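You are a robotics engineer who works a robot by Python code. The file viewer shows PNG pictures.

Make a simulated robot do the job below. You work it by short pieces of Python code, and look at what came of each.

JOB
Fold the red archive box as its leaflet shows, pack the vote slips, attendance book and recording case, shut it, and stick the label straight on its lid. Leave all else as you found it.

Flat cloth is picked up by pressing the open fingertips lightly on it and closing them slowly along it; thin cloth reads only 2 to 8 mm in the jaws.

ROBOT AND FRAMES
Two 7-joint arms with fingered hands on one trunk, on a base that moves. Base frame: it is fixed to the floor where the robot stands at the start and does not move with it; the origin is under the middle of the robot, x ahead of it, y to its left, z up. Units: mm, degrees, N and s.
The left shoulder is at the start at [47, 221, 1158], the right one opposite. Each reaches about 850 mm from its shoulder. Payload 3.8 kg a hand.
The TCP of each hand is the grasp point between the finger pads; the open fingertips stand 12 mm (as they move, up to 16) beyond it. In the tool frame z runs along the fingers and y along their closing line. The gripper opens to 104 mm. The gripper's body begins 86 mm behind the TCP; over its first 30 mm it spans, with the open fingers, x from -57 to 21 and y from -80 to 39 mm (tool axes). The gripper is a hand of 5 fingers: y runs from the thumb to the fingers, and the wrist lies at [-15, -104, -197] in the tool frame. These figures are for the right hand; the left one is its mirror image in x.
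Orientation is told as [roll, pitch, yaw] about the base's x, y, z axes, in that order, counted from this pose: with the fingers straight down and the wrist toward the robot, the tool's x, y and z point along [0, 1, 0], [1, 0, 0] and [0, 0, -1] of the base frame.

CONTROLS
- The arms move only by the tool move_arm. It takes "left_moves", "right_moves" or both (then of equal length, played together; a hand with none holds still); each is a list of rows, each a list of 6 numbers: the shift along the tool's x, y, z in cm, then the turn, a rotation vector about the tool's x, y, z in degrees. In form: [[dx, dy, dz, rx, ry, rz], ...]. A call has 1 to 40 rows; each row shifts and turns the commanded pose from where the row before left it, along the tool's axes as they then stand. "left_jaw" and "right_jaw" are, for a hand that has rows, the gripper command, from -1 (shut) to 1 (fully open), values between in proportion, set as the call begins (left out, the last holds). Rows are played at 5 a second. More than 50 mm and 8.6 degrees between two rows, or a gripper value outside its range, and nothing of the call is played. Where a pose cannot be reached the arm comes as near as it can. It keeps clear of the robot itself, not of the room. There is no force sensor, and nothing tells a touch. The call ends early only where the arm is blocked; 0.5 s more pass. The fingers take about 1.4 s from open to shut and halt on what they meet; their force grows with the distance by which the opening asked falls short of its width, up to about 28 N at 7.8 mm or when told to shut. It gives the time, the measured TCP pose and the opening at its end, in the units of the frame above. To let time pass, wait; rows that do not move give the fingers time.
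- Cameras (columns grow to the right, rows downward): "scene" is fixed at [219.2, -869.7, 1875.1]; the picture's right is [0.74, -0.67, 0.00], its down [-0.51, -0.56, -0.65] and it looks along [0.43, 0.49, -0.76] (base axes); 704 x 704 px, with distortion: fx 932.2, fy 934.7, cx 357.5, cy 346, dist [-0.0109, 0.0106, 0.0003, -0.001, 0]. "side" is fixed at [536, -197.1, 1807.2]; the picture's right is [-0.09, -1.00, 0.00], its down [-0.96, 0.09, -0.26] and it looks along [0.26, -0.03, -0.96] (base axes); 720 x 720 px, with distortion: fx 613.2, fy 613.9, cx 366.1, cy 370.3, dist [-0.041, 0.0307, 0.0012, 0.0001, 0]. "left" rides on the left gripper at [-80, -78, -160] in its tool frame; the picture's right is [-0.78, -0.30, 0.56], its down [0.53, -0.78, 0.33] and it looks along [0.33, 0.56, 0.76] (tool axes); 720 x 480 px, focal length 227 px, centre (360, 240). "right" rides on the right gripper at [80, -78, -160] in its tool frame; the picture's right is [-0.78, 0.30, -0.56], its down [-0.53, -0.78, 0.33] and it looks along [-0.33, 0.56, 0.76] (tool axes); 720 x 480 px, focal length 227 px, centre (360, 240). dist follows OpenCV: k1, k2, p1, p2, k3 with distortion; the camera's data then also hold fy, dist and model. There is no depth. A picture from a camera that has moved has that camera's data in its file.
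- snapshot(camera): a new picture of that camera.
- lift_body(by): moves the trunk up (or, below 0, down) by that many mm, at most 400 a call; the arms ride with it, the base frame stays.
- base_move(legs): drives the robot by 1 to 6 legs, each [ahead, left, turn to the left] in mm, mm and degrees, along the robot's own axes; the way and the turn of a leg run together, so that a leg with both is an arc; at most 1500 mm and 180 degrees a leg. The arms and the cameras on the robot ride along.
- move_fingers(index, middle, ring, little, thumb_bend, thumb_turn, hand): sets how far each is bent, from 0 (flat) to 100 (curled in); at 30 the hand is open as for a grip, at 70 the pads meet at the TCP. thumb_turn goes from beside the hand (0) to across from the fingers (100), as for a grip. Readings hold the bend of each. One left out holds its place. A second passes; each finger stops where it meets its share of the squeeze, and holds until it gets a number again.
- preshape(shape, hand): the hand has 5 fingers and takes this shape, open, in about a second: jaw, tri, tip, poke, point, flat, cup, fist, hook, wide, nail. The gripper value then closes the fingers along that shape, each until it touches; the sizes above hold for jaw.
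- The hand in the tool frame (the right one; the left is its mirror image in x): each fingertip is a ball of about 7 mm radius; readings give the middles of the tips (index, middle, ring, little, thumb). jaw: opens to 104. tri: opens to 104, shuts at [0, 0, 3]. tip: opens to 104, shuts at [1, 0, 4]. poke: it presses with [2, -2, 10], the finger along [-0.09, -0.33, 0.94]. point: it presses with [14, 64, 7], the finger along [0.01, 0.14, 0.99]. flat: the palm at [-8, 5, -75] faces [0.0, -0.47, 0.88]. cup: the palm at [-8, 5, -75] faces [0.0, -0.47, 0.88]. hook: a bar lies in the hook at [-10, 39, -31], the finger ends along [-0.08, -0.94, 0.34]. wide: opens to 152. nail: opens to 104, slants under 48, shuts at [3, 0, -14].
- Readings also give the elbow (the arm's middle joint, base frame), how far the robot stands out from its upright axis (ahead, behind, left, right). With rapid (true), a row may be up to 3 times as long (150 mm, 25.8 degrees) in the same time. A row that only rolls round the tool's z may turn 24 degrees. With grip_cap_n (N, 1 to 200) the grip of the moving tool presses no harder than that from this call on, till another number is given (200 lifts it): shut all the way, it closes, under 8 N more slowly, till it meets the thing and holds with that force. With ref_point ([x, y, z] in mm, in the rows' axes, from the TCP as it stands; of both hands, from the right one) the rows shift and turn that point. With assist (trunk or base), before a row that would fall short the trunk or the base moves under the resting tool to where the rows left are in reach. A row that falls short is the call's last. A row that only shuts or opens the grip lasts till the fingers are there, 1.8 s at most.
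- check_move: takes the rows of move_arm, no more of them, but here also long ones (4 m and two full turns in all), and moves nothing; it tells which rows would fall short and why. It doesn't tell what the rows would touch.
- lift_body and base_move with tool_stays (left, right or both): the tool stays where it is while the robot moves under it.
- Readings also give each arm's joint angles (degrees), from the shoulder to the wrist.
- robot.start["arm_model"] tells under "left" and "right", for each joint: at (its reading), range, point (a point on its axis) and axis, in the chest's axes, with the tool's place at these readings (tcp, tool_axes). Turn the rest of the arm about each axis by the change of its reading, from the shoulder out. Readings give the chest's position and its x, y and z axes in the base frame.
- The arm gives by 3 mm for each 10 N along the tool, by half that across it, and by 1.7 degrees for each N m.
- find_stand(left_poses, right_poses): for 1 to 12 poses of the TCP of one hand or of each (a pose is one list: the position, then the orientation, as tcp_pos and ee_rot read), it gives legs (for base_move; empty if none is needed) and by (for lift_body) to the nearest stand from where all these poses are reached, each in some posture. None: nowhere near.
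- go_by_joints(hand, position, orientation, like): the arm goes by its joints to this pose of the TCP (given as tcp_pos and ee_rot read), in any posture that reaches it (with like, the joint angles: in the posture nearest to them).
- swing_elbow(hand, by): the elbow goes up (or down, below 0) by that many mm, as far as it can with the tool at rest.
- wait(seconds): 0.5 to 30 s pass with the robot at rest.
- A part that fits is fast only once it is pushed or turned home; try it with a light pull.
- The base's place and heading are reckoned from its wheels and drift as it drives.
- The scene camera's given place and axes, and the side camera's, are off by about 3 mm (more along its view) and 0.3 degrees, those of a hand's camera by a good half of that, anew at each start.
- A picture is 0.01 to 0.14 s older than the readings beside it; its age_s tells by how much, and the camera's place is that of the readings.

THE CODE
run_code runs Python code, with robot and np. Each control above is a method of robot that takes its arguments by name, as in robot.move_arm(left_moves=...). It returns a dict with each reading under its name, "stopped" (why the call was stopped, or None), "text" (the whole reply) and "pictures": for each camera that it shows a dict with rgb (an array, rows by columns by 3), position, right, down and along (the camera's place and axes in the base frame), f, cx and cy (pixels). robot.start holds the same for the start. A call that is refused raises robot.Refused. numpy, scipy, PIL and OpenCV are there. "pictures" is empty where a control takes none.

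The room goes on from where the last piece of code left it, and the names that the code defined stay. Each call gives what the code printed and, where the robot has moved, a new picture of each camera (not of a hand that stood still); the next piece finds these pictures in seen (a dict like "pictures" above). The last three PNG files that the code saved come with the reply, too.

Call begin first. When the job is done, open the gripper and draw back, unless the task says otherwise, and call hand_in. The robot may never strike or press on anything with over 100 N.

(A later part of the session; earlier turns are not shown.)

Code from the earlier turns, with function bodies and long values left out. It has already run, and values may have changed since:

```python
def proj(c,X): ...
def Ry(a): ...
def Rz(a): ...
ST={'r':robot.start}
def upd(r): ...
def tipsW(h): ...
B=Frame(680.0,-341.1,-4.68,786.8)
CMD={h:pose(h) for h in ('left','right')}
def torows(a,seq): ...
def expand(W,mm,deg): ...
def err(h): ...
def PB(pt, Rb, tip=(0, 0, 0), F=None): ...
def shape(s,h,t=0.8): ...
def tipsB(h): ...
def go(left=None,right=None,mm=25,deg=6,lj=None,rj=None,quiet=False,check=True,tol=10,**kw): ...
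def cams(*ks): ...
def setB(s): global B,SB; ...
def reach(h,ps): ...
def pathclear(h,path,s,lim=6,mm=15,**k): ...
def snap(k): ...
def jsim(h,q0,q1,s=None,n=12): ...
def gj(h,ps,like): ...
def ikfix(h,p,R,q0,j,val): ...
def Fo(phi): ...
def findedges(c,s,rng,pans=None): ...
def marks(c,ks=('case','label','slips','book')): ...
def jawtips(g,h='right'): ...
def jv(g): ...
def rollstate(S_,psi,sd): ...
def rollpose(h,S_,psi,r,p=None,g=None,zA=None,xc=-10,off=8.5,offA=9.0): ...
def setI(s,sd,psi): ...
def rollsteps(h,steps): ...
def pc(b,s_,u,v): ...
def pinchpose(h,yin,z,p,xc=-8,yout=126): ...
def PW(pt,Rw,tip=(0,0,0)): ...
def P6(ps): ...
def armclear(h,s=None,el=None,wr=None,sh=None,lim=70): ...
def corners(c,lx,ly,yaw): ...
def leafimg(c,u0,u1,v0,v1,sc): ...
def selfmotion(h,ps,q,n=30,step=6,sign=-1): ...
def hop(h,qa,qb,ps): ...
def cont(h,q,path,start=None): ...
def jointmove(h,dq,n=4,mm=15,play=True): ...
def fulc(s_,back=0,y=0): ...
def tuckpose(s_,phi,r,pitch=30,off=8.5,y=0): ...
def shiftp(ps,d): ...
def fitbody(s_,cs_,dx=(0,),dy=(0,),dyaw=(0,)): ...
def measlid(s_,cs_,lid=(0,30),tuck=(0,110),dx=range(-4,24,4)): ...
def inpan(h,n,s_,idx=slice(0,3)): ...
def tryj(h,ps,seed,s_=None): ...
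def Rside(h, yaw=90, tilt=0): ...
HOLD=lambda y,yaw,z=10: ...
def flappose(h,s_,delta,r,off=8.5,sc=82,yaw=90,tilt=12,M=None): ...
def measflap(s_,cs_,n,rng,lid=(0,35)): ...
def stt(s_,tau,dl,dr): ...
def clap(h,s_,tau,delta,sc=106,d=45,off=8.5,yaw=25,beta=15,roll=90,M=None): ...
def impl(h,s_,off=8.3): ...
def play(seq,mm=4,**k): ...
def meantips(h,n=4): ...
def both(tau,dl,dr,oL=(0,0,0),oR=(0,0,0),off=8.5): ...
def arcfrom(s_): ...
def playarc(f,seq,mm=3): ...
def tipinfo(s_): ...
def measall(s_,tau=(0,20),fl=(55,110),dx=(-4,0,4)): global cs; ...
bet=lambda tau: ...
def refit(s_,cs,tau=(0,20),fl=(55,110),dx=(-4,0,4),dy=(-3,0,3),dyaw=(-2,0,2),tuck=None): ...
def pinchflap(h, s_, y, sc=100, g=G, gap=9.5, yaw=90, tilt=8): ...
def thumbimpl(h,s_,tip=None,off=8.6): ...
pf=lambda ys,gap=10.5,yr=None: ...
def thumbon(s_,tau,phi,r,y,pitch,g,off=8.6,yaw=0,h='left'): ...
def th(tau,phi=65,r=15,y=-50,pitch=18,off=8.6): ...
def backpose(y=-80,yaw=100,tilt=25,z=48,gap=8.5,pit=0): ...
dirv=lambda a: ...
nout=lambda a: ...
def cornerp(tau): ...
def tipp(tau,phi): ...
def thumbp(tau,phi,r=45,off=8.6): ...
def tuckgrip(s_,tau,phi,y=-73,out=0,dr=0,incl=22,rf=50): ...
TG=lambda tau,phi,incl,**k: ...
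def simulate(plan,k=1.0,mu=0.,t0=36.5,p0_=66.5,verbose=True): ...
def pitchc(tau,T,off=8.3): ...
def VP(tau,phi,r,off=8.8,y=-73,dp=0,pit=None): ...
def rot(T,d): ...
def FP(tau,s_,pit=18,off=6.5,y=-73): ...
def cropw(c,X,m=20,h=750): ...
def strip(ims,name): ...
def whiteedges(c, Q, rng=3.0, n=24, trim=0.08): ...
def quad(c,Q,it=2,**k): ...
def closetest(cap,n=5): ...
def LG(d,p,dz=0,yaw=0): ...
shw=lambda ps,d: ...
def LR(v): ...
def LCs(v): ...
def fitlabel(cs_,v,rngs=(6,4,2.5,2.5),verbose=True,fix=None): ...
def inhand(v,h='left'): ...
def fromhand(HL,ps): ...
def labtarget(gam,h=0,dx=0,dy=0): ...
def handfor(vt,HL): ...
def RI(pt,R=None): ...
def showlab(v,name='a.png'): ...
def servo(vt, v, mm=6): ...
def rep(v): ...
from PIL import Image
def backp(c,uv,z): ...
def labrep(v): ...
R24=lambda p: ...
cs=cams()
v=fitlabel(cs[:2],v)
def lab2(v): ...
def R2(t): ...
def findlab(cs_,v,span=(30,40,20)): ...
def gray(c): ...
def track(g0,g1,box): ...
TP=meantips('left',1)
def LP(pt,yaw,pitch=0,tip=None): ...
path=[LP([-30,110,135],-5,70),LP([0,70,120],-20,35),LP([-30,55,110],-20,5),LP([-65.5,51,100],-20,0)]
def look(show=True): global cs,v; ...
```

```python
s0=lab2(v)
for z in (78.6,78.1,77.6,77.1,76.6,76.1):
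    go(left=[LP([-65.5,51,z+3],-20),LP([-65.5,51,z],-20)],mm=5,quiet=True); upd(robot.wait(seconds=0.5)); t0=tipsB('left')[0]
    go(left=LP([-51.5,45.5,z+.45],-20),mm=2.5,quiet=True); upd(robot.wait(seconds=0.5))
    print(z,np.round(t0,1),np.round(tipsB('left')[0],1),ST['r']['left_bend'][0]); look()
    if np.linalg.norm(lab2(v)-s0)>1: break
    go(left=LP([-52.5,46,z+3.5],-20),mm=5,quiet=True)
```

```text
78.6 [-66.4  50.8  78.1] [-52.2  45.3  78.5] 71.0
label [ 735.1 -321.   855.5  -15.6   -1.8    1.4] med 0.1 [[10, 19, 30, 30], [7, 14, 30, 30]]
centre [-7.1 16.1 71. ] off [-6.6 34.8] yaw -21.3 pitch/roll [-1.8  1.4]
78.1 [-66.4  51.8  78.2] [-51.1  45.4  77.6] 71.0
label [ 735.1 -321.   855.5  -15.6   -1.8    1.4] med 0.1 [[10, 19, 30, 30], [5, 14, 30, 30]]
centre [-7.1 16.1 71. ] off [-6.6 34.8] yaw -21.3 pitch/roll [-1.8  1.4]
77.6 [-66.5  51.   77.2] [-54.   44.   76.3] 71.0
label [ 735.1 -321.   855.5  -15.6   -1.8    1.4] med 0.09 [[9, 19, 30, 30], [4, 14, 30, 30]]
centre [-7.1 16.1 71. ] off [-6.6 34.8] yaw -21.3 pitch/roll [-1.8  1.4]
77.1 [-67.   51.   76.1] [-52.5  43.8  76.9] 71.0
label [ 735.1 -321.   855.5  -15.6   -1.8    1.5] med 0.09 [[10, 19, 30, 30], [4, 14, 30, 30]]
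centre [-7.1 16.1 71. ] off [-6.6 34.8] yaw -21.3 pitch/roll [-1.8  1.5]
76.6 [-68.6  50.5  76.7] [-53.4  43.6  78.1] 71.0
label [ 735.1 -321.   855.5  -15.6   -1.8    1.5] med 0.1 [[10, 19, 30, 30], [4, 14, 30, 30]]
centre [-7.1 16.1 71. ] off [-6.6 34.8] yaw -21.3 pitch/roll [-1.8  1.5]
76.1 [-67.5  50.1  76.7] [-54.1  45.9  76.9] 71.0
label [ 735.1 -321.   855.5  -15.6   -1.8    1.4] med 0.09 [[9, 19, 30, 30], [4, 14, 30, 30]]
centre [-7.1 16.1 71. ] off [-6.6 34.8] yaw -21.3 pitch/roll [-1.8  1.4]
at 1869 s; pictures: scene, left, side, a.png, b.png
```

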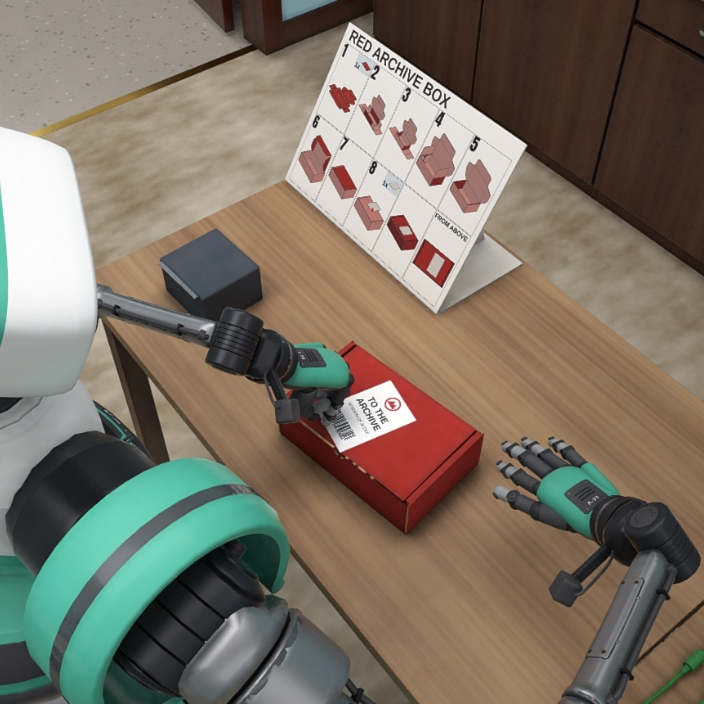

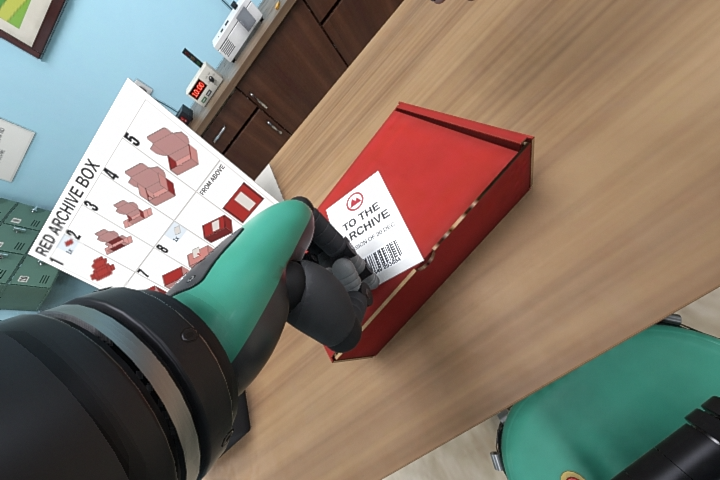

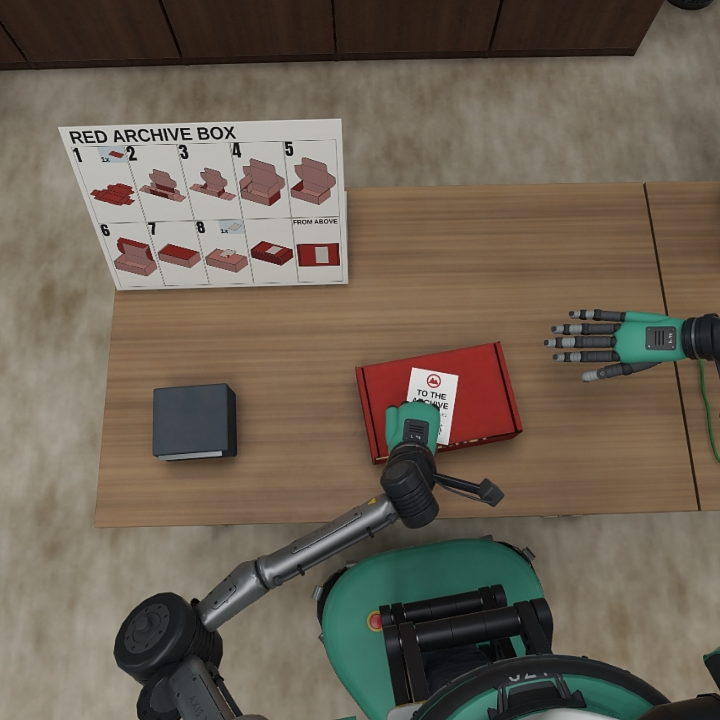

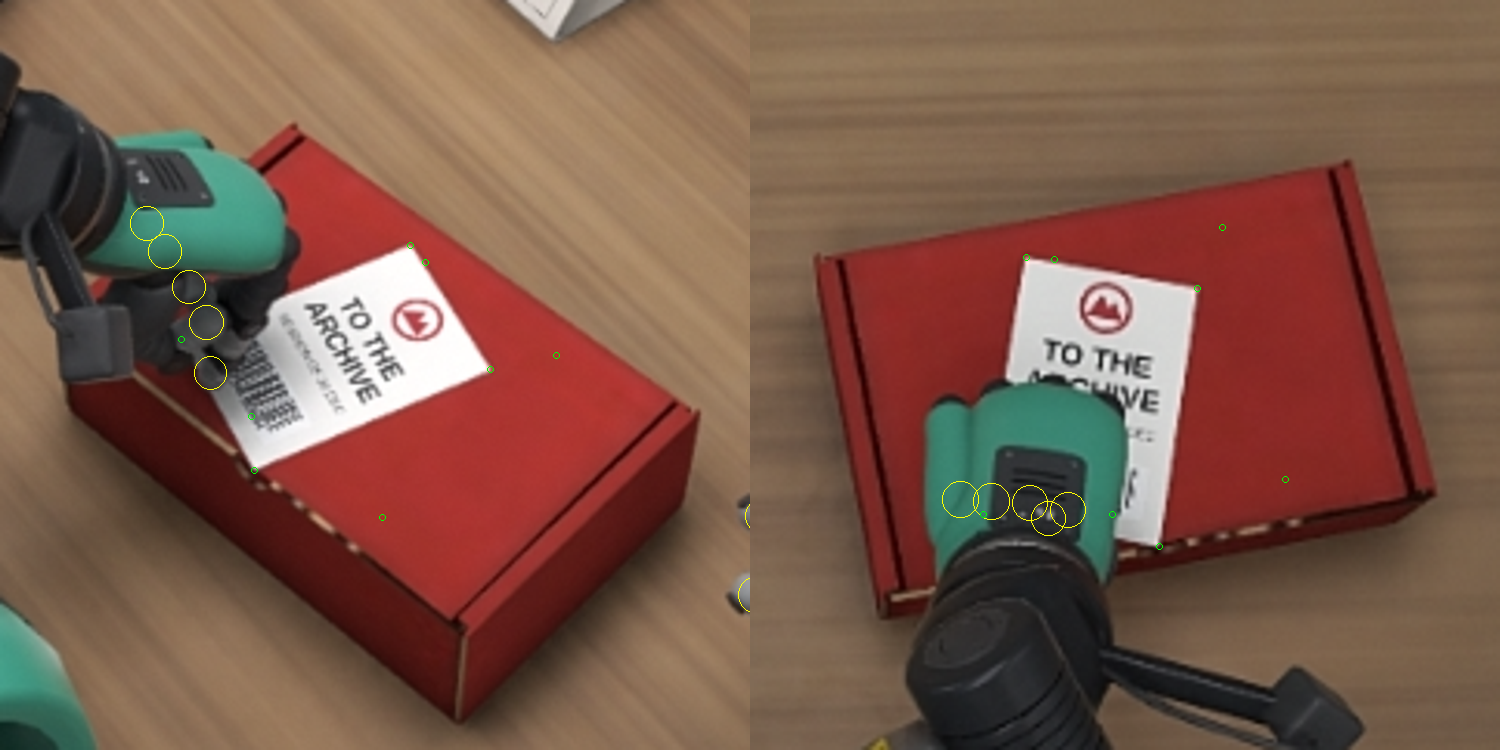

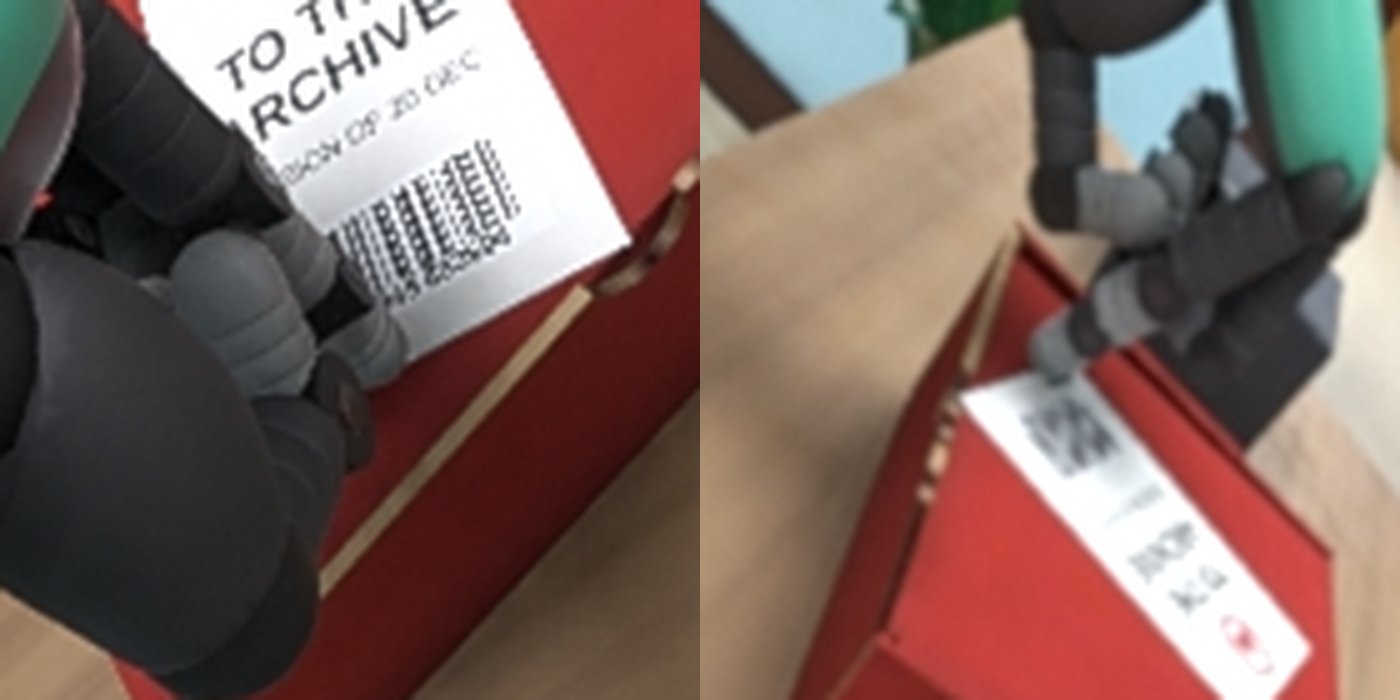

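```python
go(left=[LP([-65.5,51,80],-20),LP([-65.5,51,78],-20)],mm=5,quiet=True); upd(robot.wait(seconds=0.5))
gl0=gray(snap('left')); cr=snap('right'); gr0=gray(cr); cS=snap('scene'); gs0=gray(cS)
ur=proj(cr,tipsW('left')[:1])[0]; print(ur)
uh=proj(cS,[CMD['left'][0]+CMD['left'][1]@[0,-20,-110]])[0]; print(uh)
bx=lambda u,r:(int(u[0]-r),int(u[1]-r),int(u[0]+r),int(u[1]+r))
for z in (77.3,76.6,75.9,75.2,74.5,73.8):
    go(left=LP([-65.5,51,z],-20),mm=3,quiet=True); upd(robot.wait(seconds=0.5))
    gl=gray(snap('left')); gr=gray(snap('right')); gs=gray(snap('scene'))
    print(z,'L finger',np.round(track(gl0,gl,(364,270,382,290)),2),'L notch',np.round(track(gl0,gl,(408,240,436,264)),2),'R tip',np.round(track(gr0,gr,bx(ur+[3,-2],7)),2),'S hand',np.round(track(gs0,gs,bx(uh,14)),2),ST['r']['left_bend'][0],np.round(tipsB('left')[0],1))
look()
```

```text
[313.8  62.5]
[298.9 374.2]
77.3 L finger [0. 0.] L notch [0.1 0.1] R tip [ 0.1 -0. ] S hand [ 0.1 -0. ] 71.0 [-67.1  50.7  78.4]
76.6 L finger [-0.1 -0.1] L notch [-0.6 -0.2] R tip [-0.3  0.8] S hand [0.2 0.7] 71.0 [-67.9  50.1  76.1]
75.9 L finger [-0.1 -0.2] L notch [-0.6 -0.2] R tip [-0.4  1.2] S hand [0.3 0.8] 71.0 [-67.7  50.1  75.8]
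75.2 L finger [-0.3 -0.3] L notch [-1.3 -0.4] R tip [-0.9  2. ] S hand [0.5 1.6] 71.0 [-68.3  50.1  75.5]
74.5 L finger [-0.2 -0.2] L notch [-1.2 -0.4] R tip [-0.9  2.4] S hand [0.6 1.6] 71.0 [-68.3  50.   75.2]
73.8 L finger [-0.2 -0.2] L notch [-1.3 -0.4] R tip [-0.8  2.4] S hand [0.6 1.6] 71.0 [-68.3  49.9  75.2]
label [ 735.1 -320.9  855.5  -15.6   -1.8    1.4] med 0.1 [[11, 23, 30, 30], [6, 19, 30, 30]]
centre [-7.1 16.1 71. ] off [-6.6 34.8] yaw -21.3 pitch/roll [-1.8  1.4]
at 1876 s; pictures: scene, left, side, a.png, b.png
```

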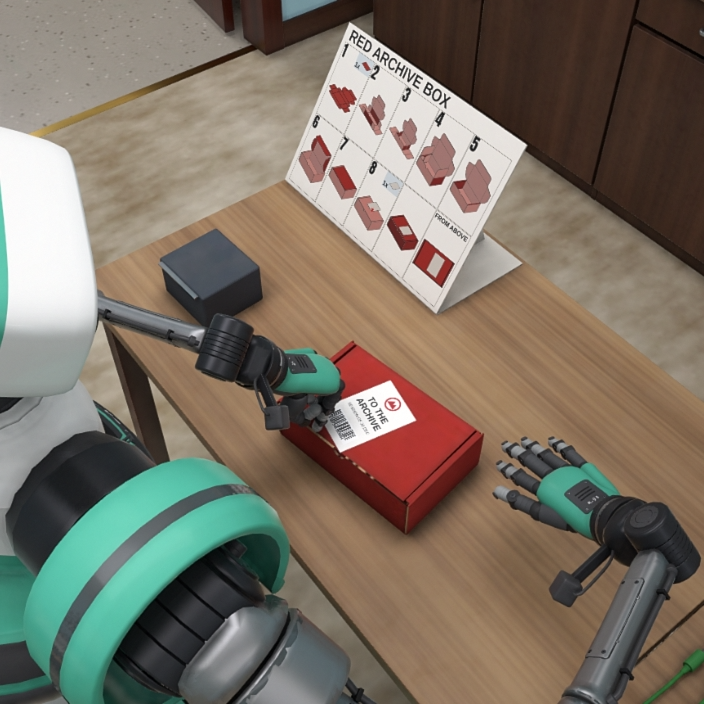

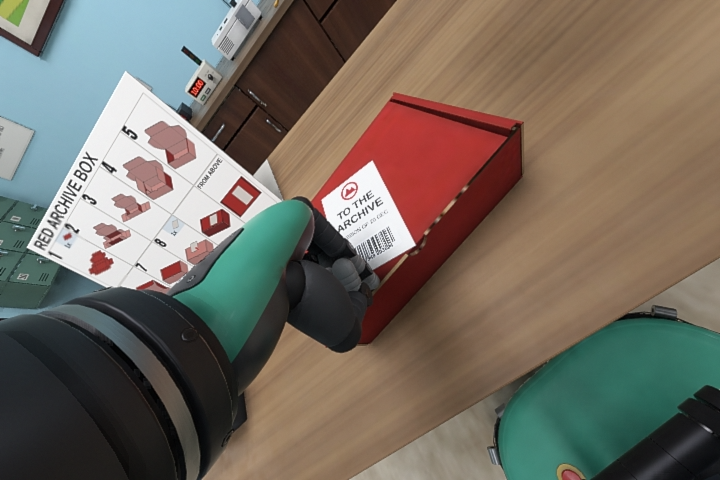

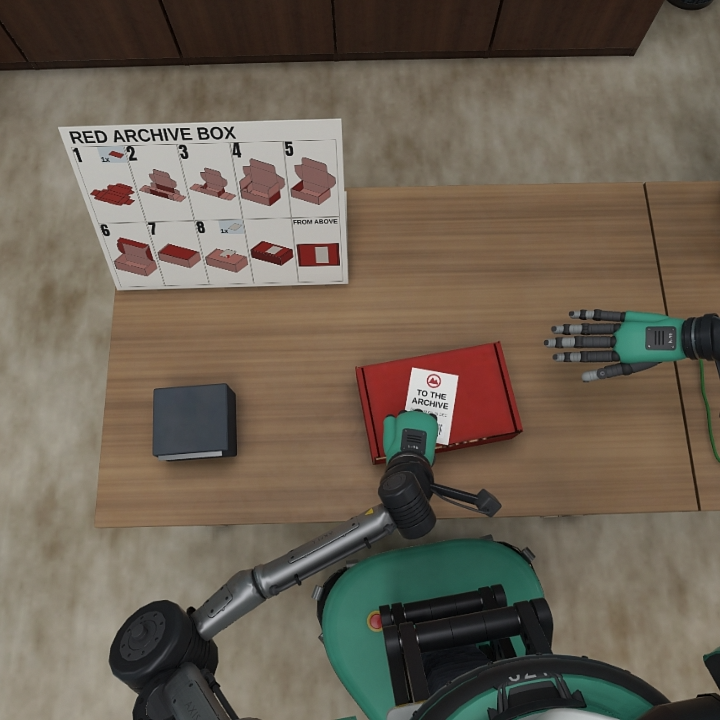

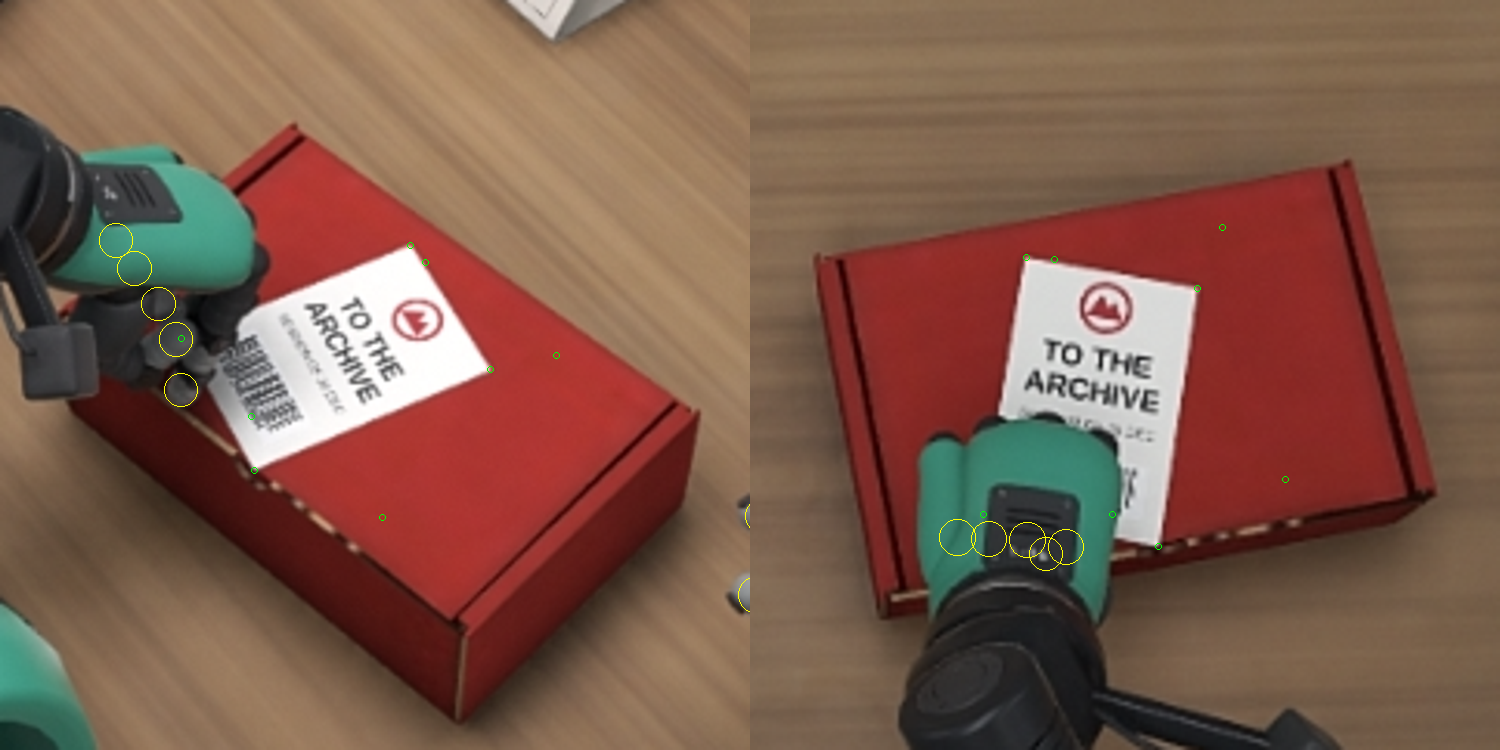

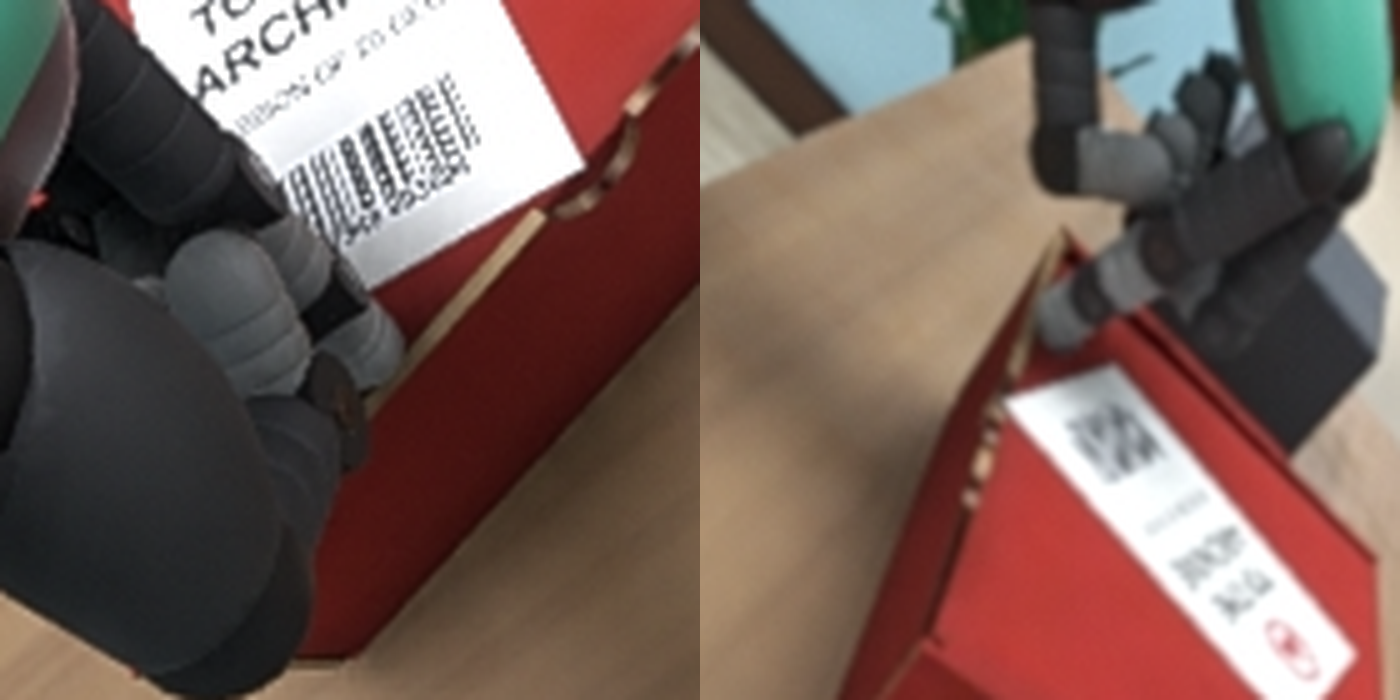

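```python
for p in ([-60,48.8,74.3],[-56,47.2,74.5],[-52,45.6,74.7]):
    go(left=LP(p,-20),mm=2,quiet=True); upd(robot.wait(seconds=0.5)); s0=lab2(v)
    print(p,ST['r']['left_bend'][0],np.round(tipsB('left')[0],1)); look()
```

```text
[-60, 48.8, 74.3] 71.0 [-62.2  48.2  74.6]
label [ 735.1 -321.   855.5  -15.6   -1.8    1.4] med 0.1 [[10, 22, 30, 30], [6, 17, 30, 30]]
centre [-7.  16.1 71. ] off [-6.5 34.8] yaw -21.3 pitch/roll [-1.8  1.4]
[-56, 47.2, 74.5] 71.0 [-56.9  44.8  74.2]
label [ 737.9 -322.3  855.6  -15.9   -1.7    1.5] med 0.1 [[9, 20, 30, 30], [6, 17, 30, 30]]
centre [-4.5 14.5 71.1] off [-4.  33.2] yaw -21.6 pitch/roll [-1.7  1.5]
[-52, 45.6, 74.7] 72.0 [-54.3  44.7  75.3]
label [ 739.5 -322.7  855.6  -16.4   -1.8    1.5] med 0.1 [[10, 21, 30, 30], [6, 16, 30, 30]]
centre [-2.8 13.9 71.1] off [-2.3 32.6] yaw -22.1 pitch/roll [-1.8  1.5]
at 1881 s; pictures: scene, left, side, a.png, b.png
```

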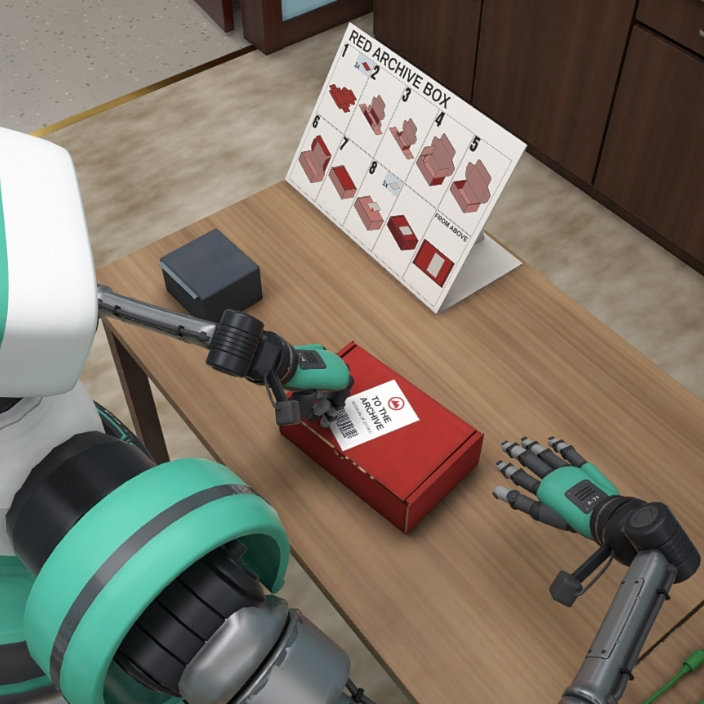

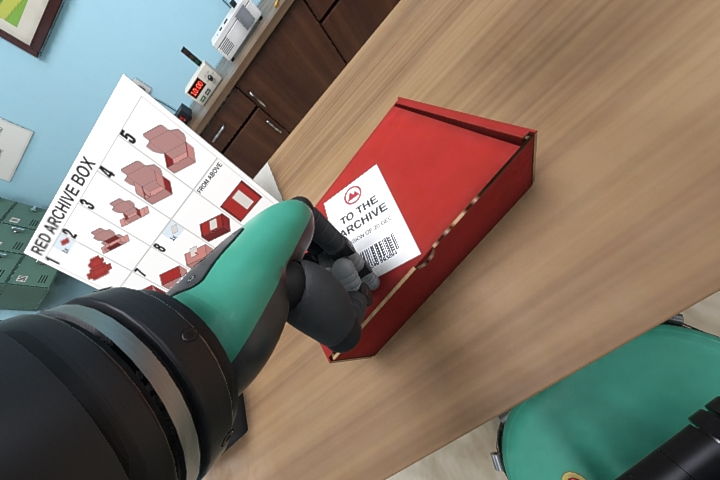

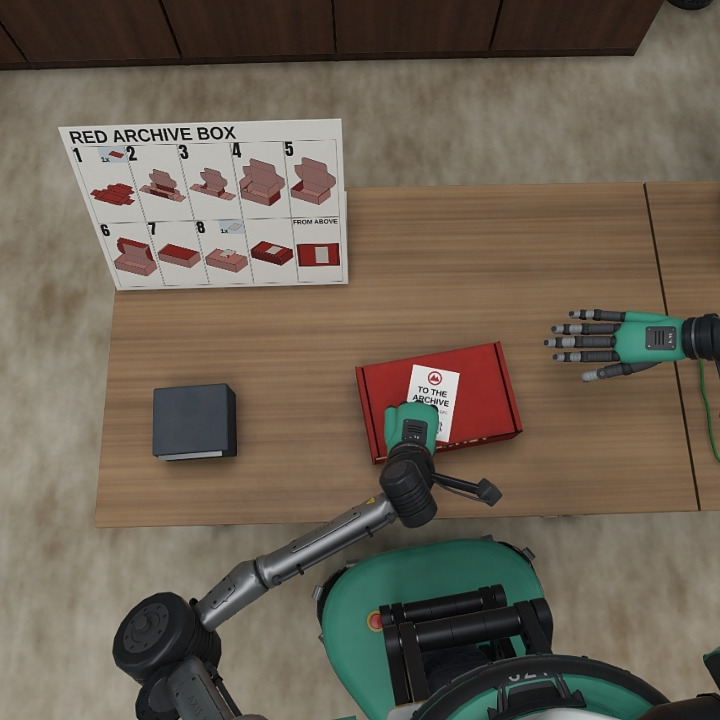

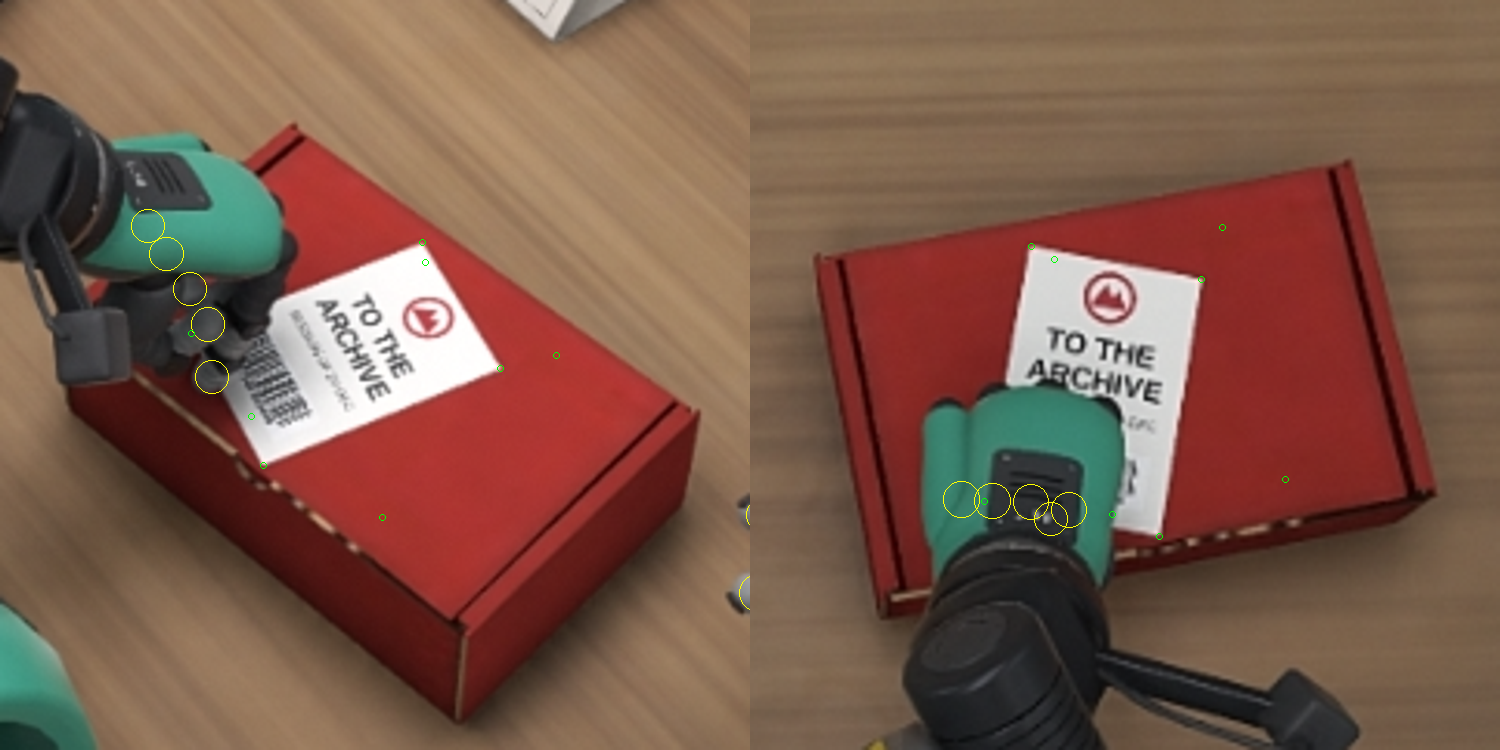

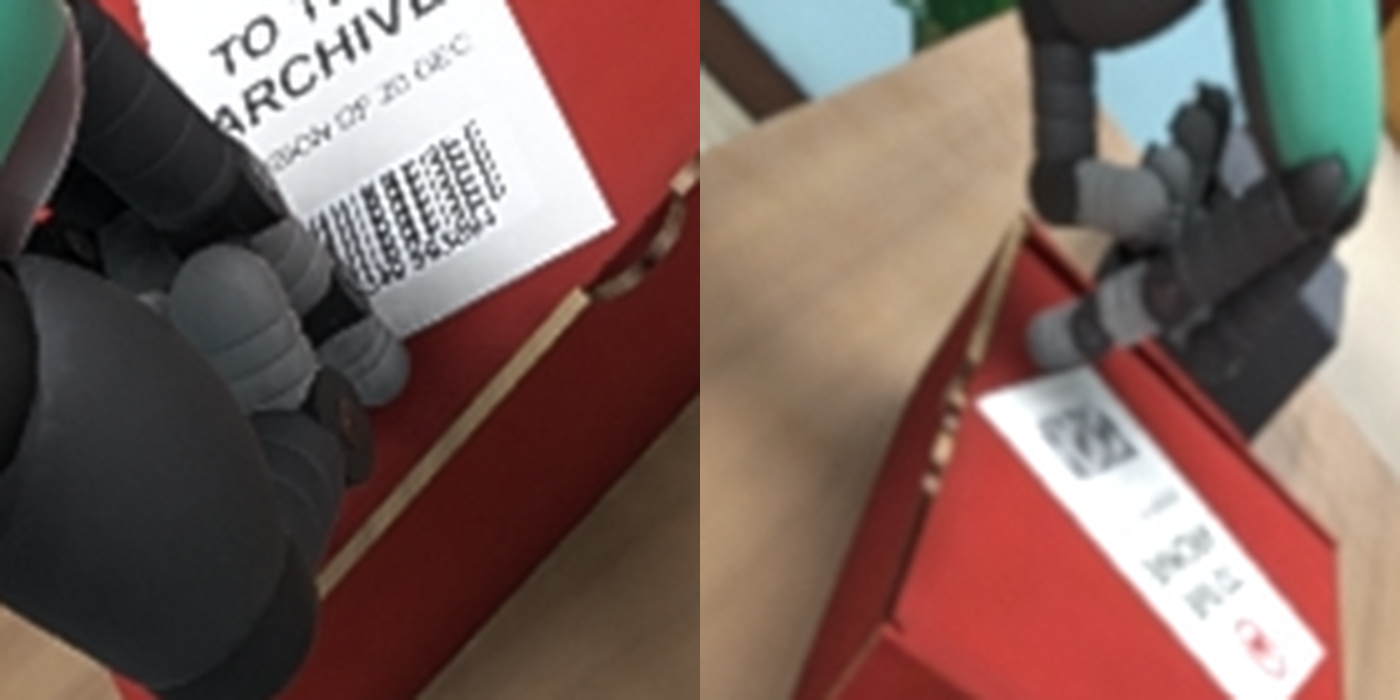

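```python
def zc(x,y): return 74.7+0.035*(x+52)+0.004*(y-45)
def edgept(s,edge,a):
    # returns point on the edge (box frame) and inward normal
    loc={'near':([-56.5,a],[1,0]),'left':([a,37.5],[0,-1]),'right':([a,-37.5],[0,1]),'far':([56.5,a],[-1,0])}[edge]
    return s[:2]+R2(s[2])@np.array(loc[0],float),R2(s[2])@np.array(loc[1],float)
def LQ(p,yaw,dz=0): return LP([p[0],p[1],zc(p[0],p[1])+dz],yaw)
go(left=[LQ([-56,47.2],-20,0),LQ([-58,47],-20,7)],mm=4,quiet=True)
e,n=edgept(lab2(v),'near',-12); p0=e-5.5*n; print(e,n,p0)
go(left=[LQ(p0,-20,7),LQ(p0,-20,-0.2)],mm=5,quiet=True); upd(robot.wait(seconds=0.5))
for d in (3,7):
    go(left=LQ(e+d*n,-20),mm=2,quiet=True); upd(robot.wait(seconds=0.5))
    print(d,ST['r']['left_bend'][0],np.round(tipsB('left')[0],1)); look()
pe=e+7*n
s=lab2(v); e,n=edgept(s,'left',-46); p0=e-7*n; print(e,n,p0)
path=[LQ(pe-4*np.array([.93,-.37]),-20,0),LQ(pe-4*np.array([.93,-.37]),-20,15),LQ(p0,-65,20),LQ(p0,-105,15),LQ(p0,-105,0),LQ([-46.5,20],-92,0)]
pathclear('left',path,SB,lim=10,tips=TP)
print(robot.check_move(left_moves=torows(CMD['left'],expand({'left':path},40,8)['left']))['text'][:600])
```

```text
[-59.7  24.1] [ 0.9 -0.4] [-64.8  26.2]
3 71.0 [-60.7  18.7  75.7]
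label [ 744.  -323.5  855.5  -15.4   -1.4    1.4] med 0.09 [[0, 13, 30, 30], [0, 19, 30, 15]]
centre [ 1.5 12.7 71. ] off [ 2.  31.4] yaw -21.1 pitch/roll [-1.4  1.4]
7 71.0 [-56.3  19.4  75.8]
label [ 747.4 -324.2  855.7  -14.8   -1.4    1.4] med 0.08 [[0, 12, 30, 30], [0, 19, 30, 15]]
centre [ 4.8 11.7 71.2] off [ 5.3 30.4] yaw -20.5 pitch/roll [-1.4  1.4]
[-25.2  62.9] [-0.4 -0.9] [-22.7  69.5]
path {'lid': ('tip0', -3.6), 'tuck': ('tip0', 8.4)} reach 370 491
every row is in reach
left fingertips at the last pose, as now bent (base frame): [[693.0, -323.0, 860.0], [704.0, -318.0, 910.0], [719.0, -314.0, 918.0], [731.0, -311.0, 924.0], [689.0, -320.0, 904.0]]
at 1888 s; pictures: scene, left, side, a.png, b.png
```

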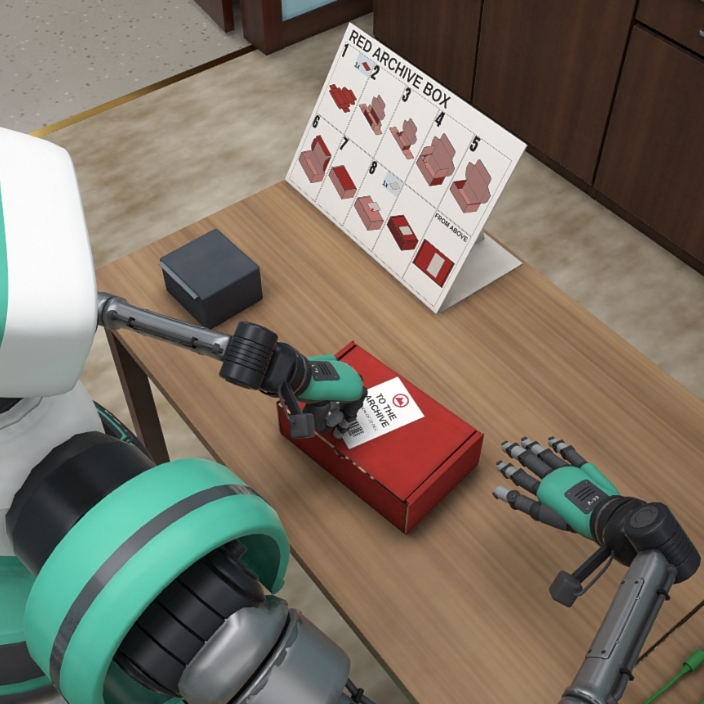

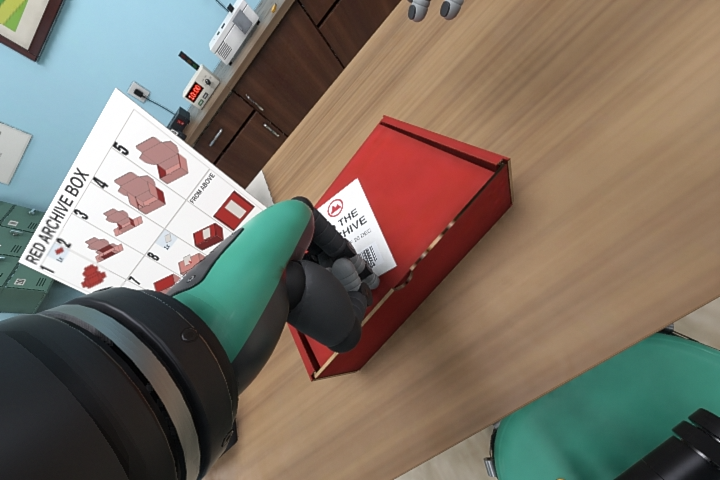

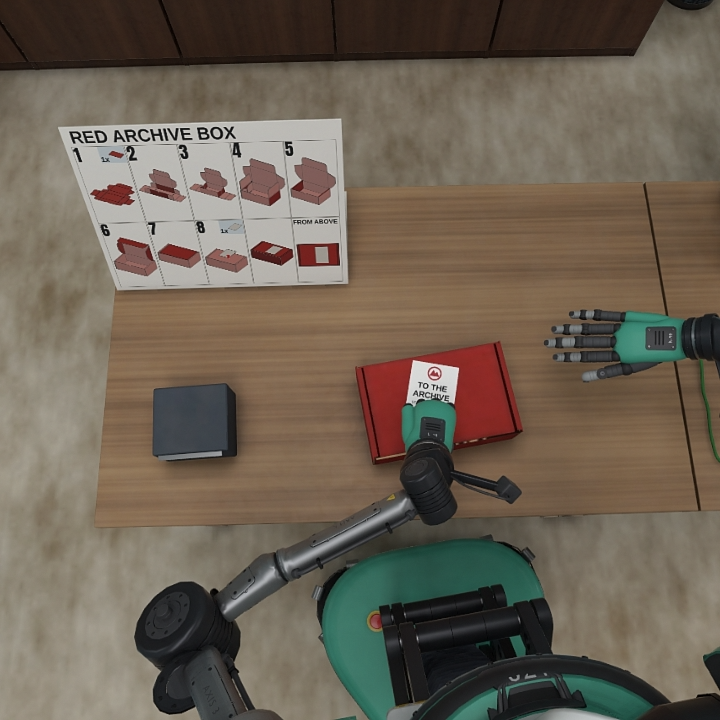

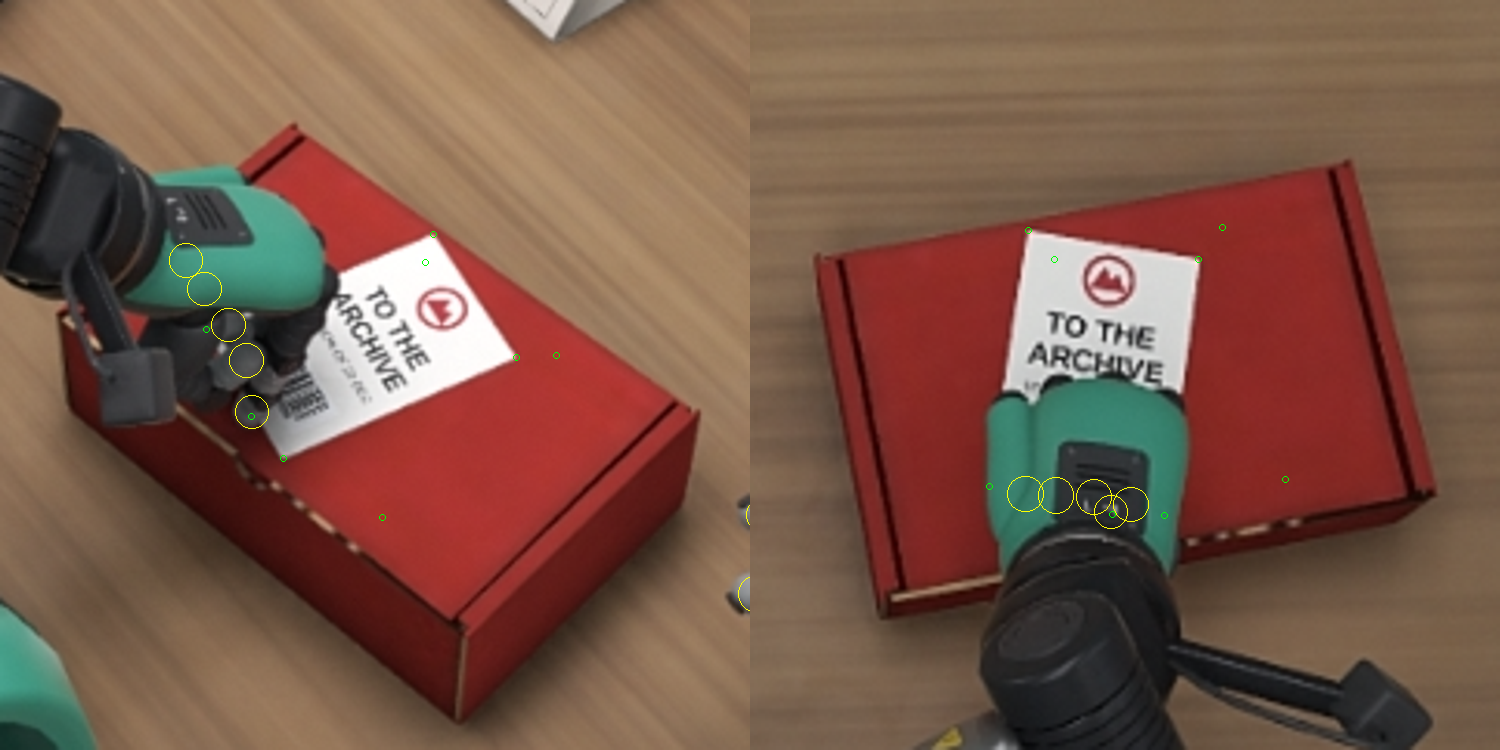

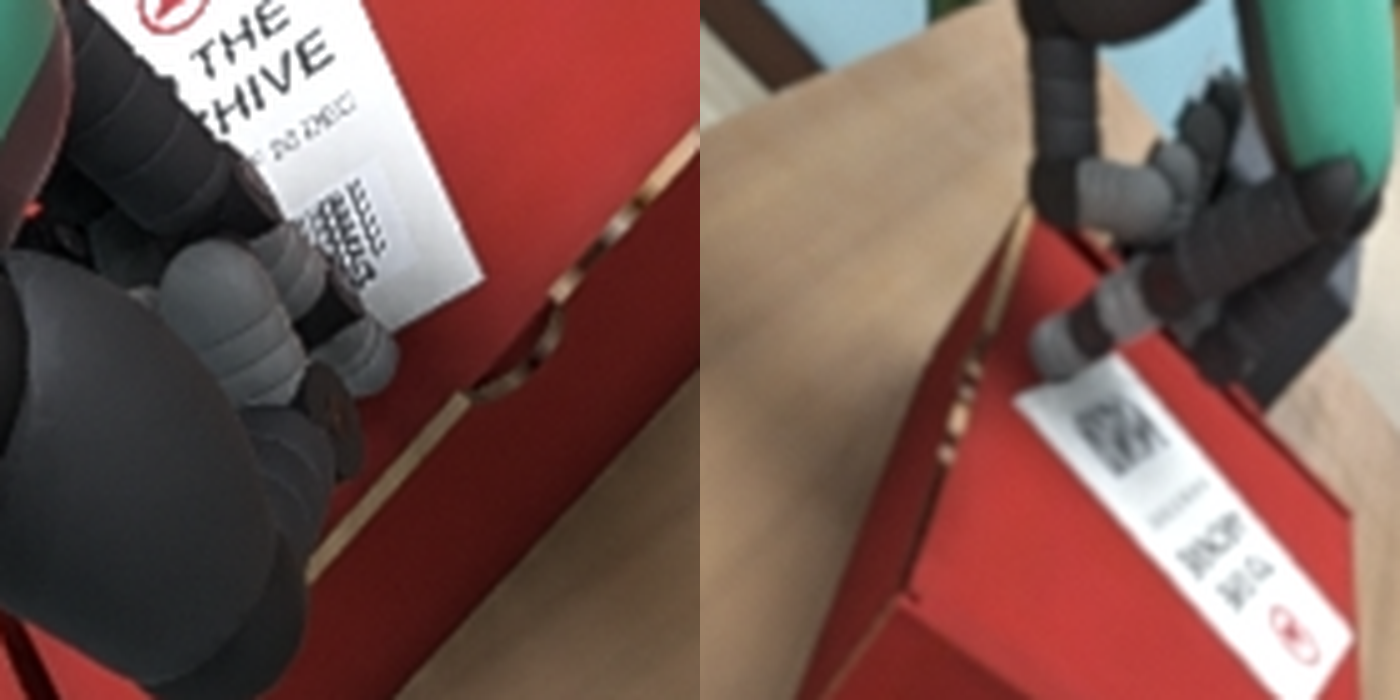

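```python
go(left=path[:2],mm=4,quiet=True); go(left=path[2:4],mm=20,deg=6); upd(robot.wait(seconds=0.5)); look(False)
s=lab2(v); e,n=edgept(s,'left',-46); p0=e-8*n
go(left=[LQ(p0,-105,6),LQ(p0,-105,0.6)],mm=4,quiet=True); upd(robot.wait(seconds=0.5)); print('zc',zc(*p0),np.round(tipsB('left')[0],1))
go(left=LQ(e+4*n,-105,0.6),mm=2,quiet=True); upd(robot.wait(seconds=0.5)); print(np.round(e+4*n,1),np.round(tipsB('left')[0],1)); look()
```

```text
left tcp(box) [-23.4  66.8  94.3] err [-2.4 -1.5  0.9] [-0.1 -0.2  0.1] q [ 58  37 -70  90  95 -67 -62]
label [ 747.1 -324.3  856.   -15.    -2.     1.4] med 0.1 [[30, 21, 30, 30], [30, 3, 30, 30]]
centre [ 4.6 11.6 71.5] off [ 5.1 30.3] yaw -20.7 pitch/roll [-2.   1.4]
zc 75.83757394547511 [-26.3  69.3  77.8]
[-26.6  59.2] [-31.5  58.6  77.6]
label [ 747.  -324.6  855.9  -14.9   -2.     1.3] med 0.1 [[23, 12, 30, 30], [12, 4, 30, 30]]
centre [ 4.4 11.3 71.4] off [ 4.9 30. ] yaw -20.6 pitch/roll [-2.   1.3]
at 1897 s; pictures: scene, left, side, a.png, b.png
```

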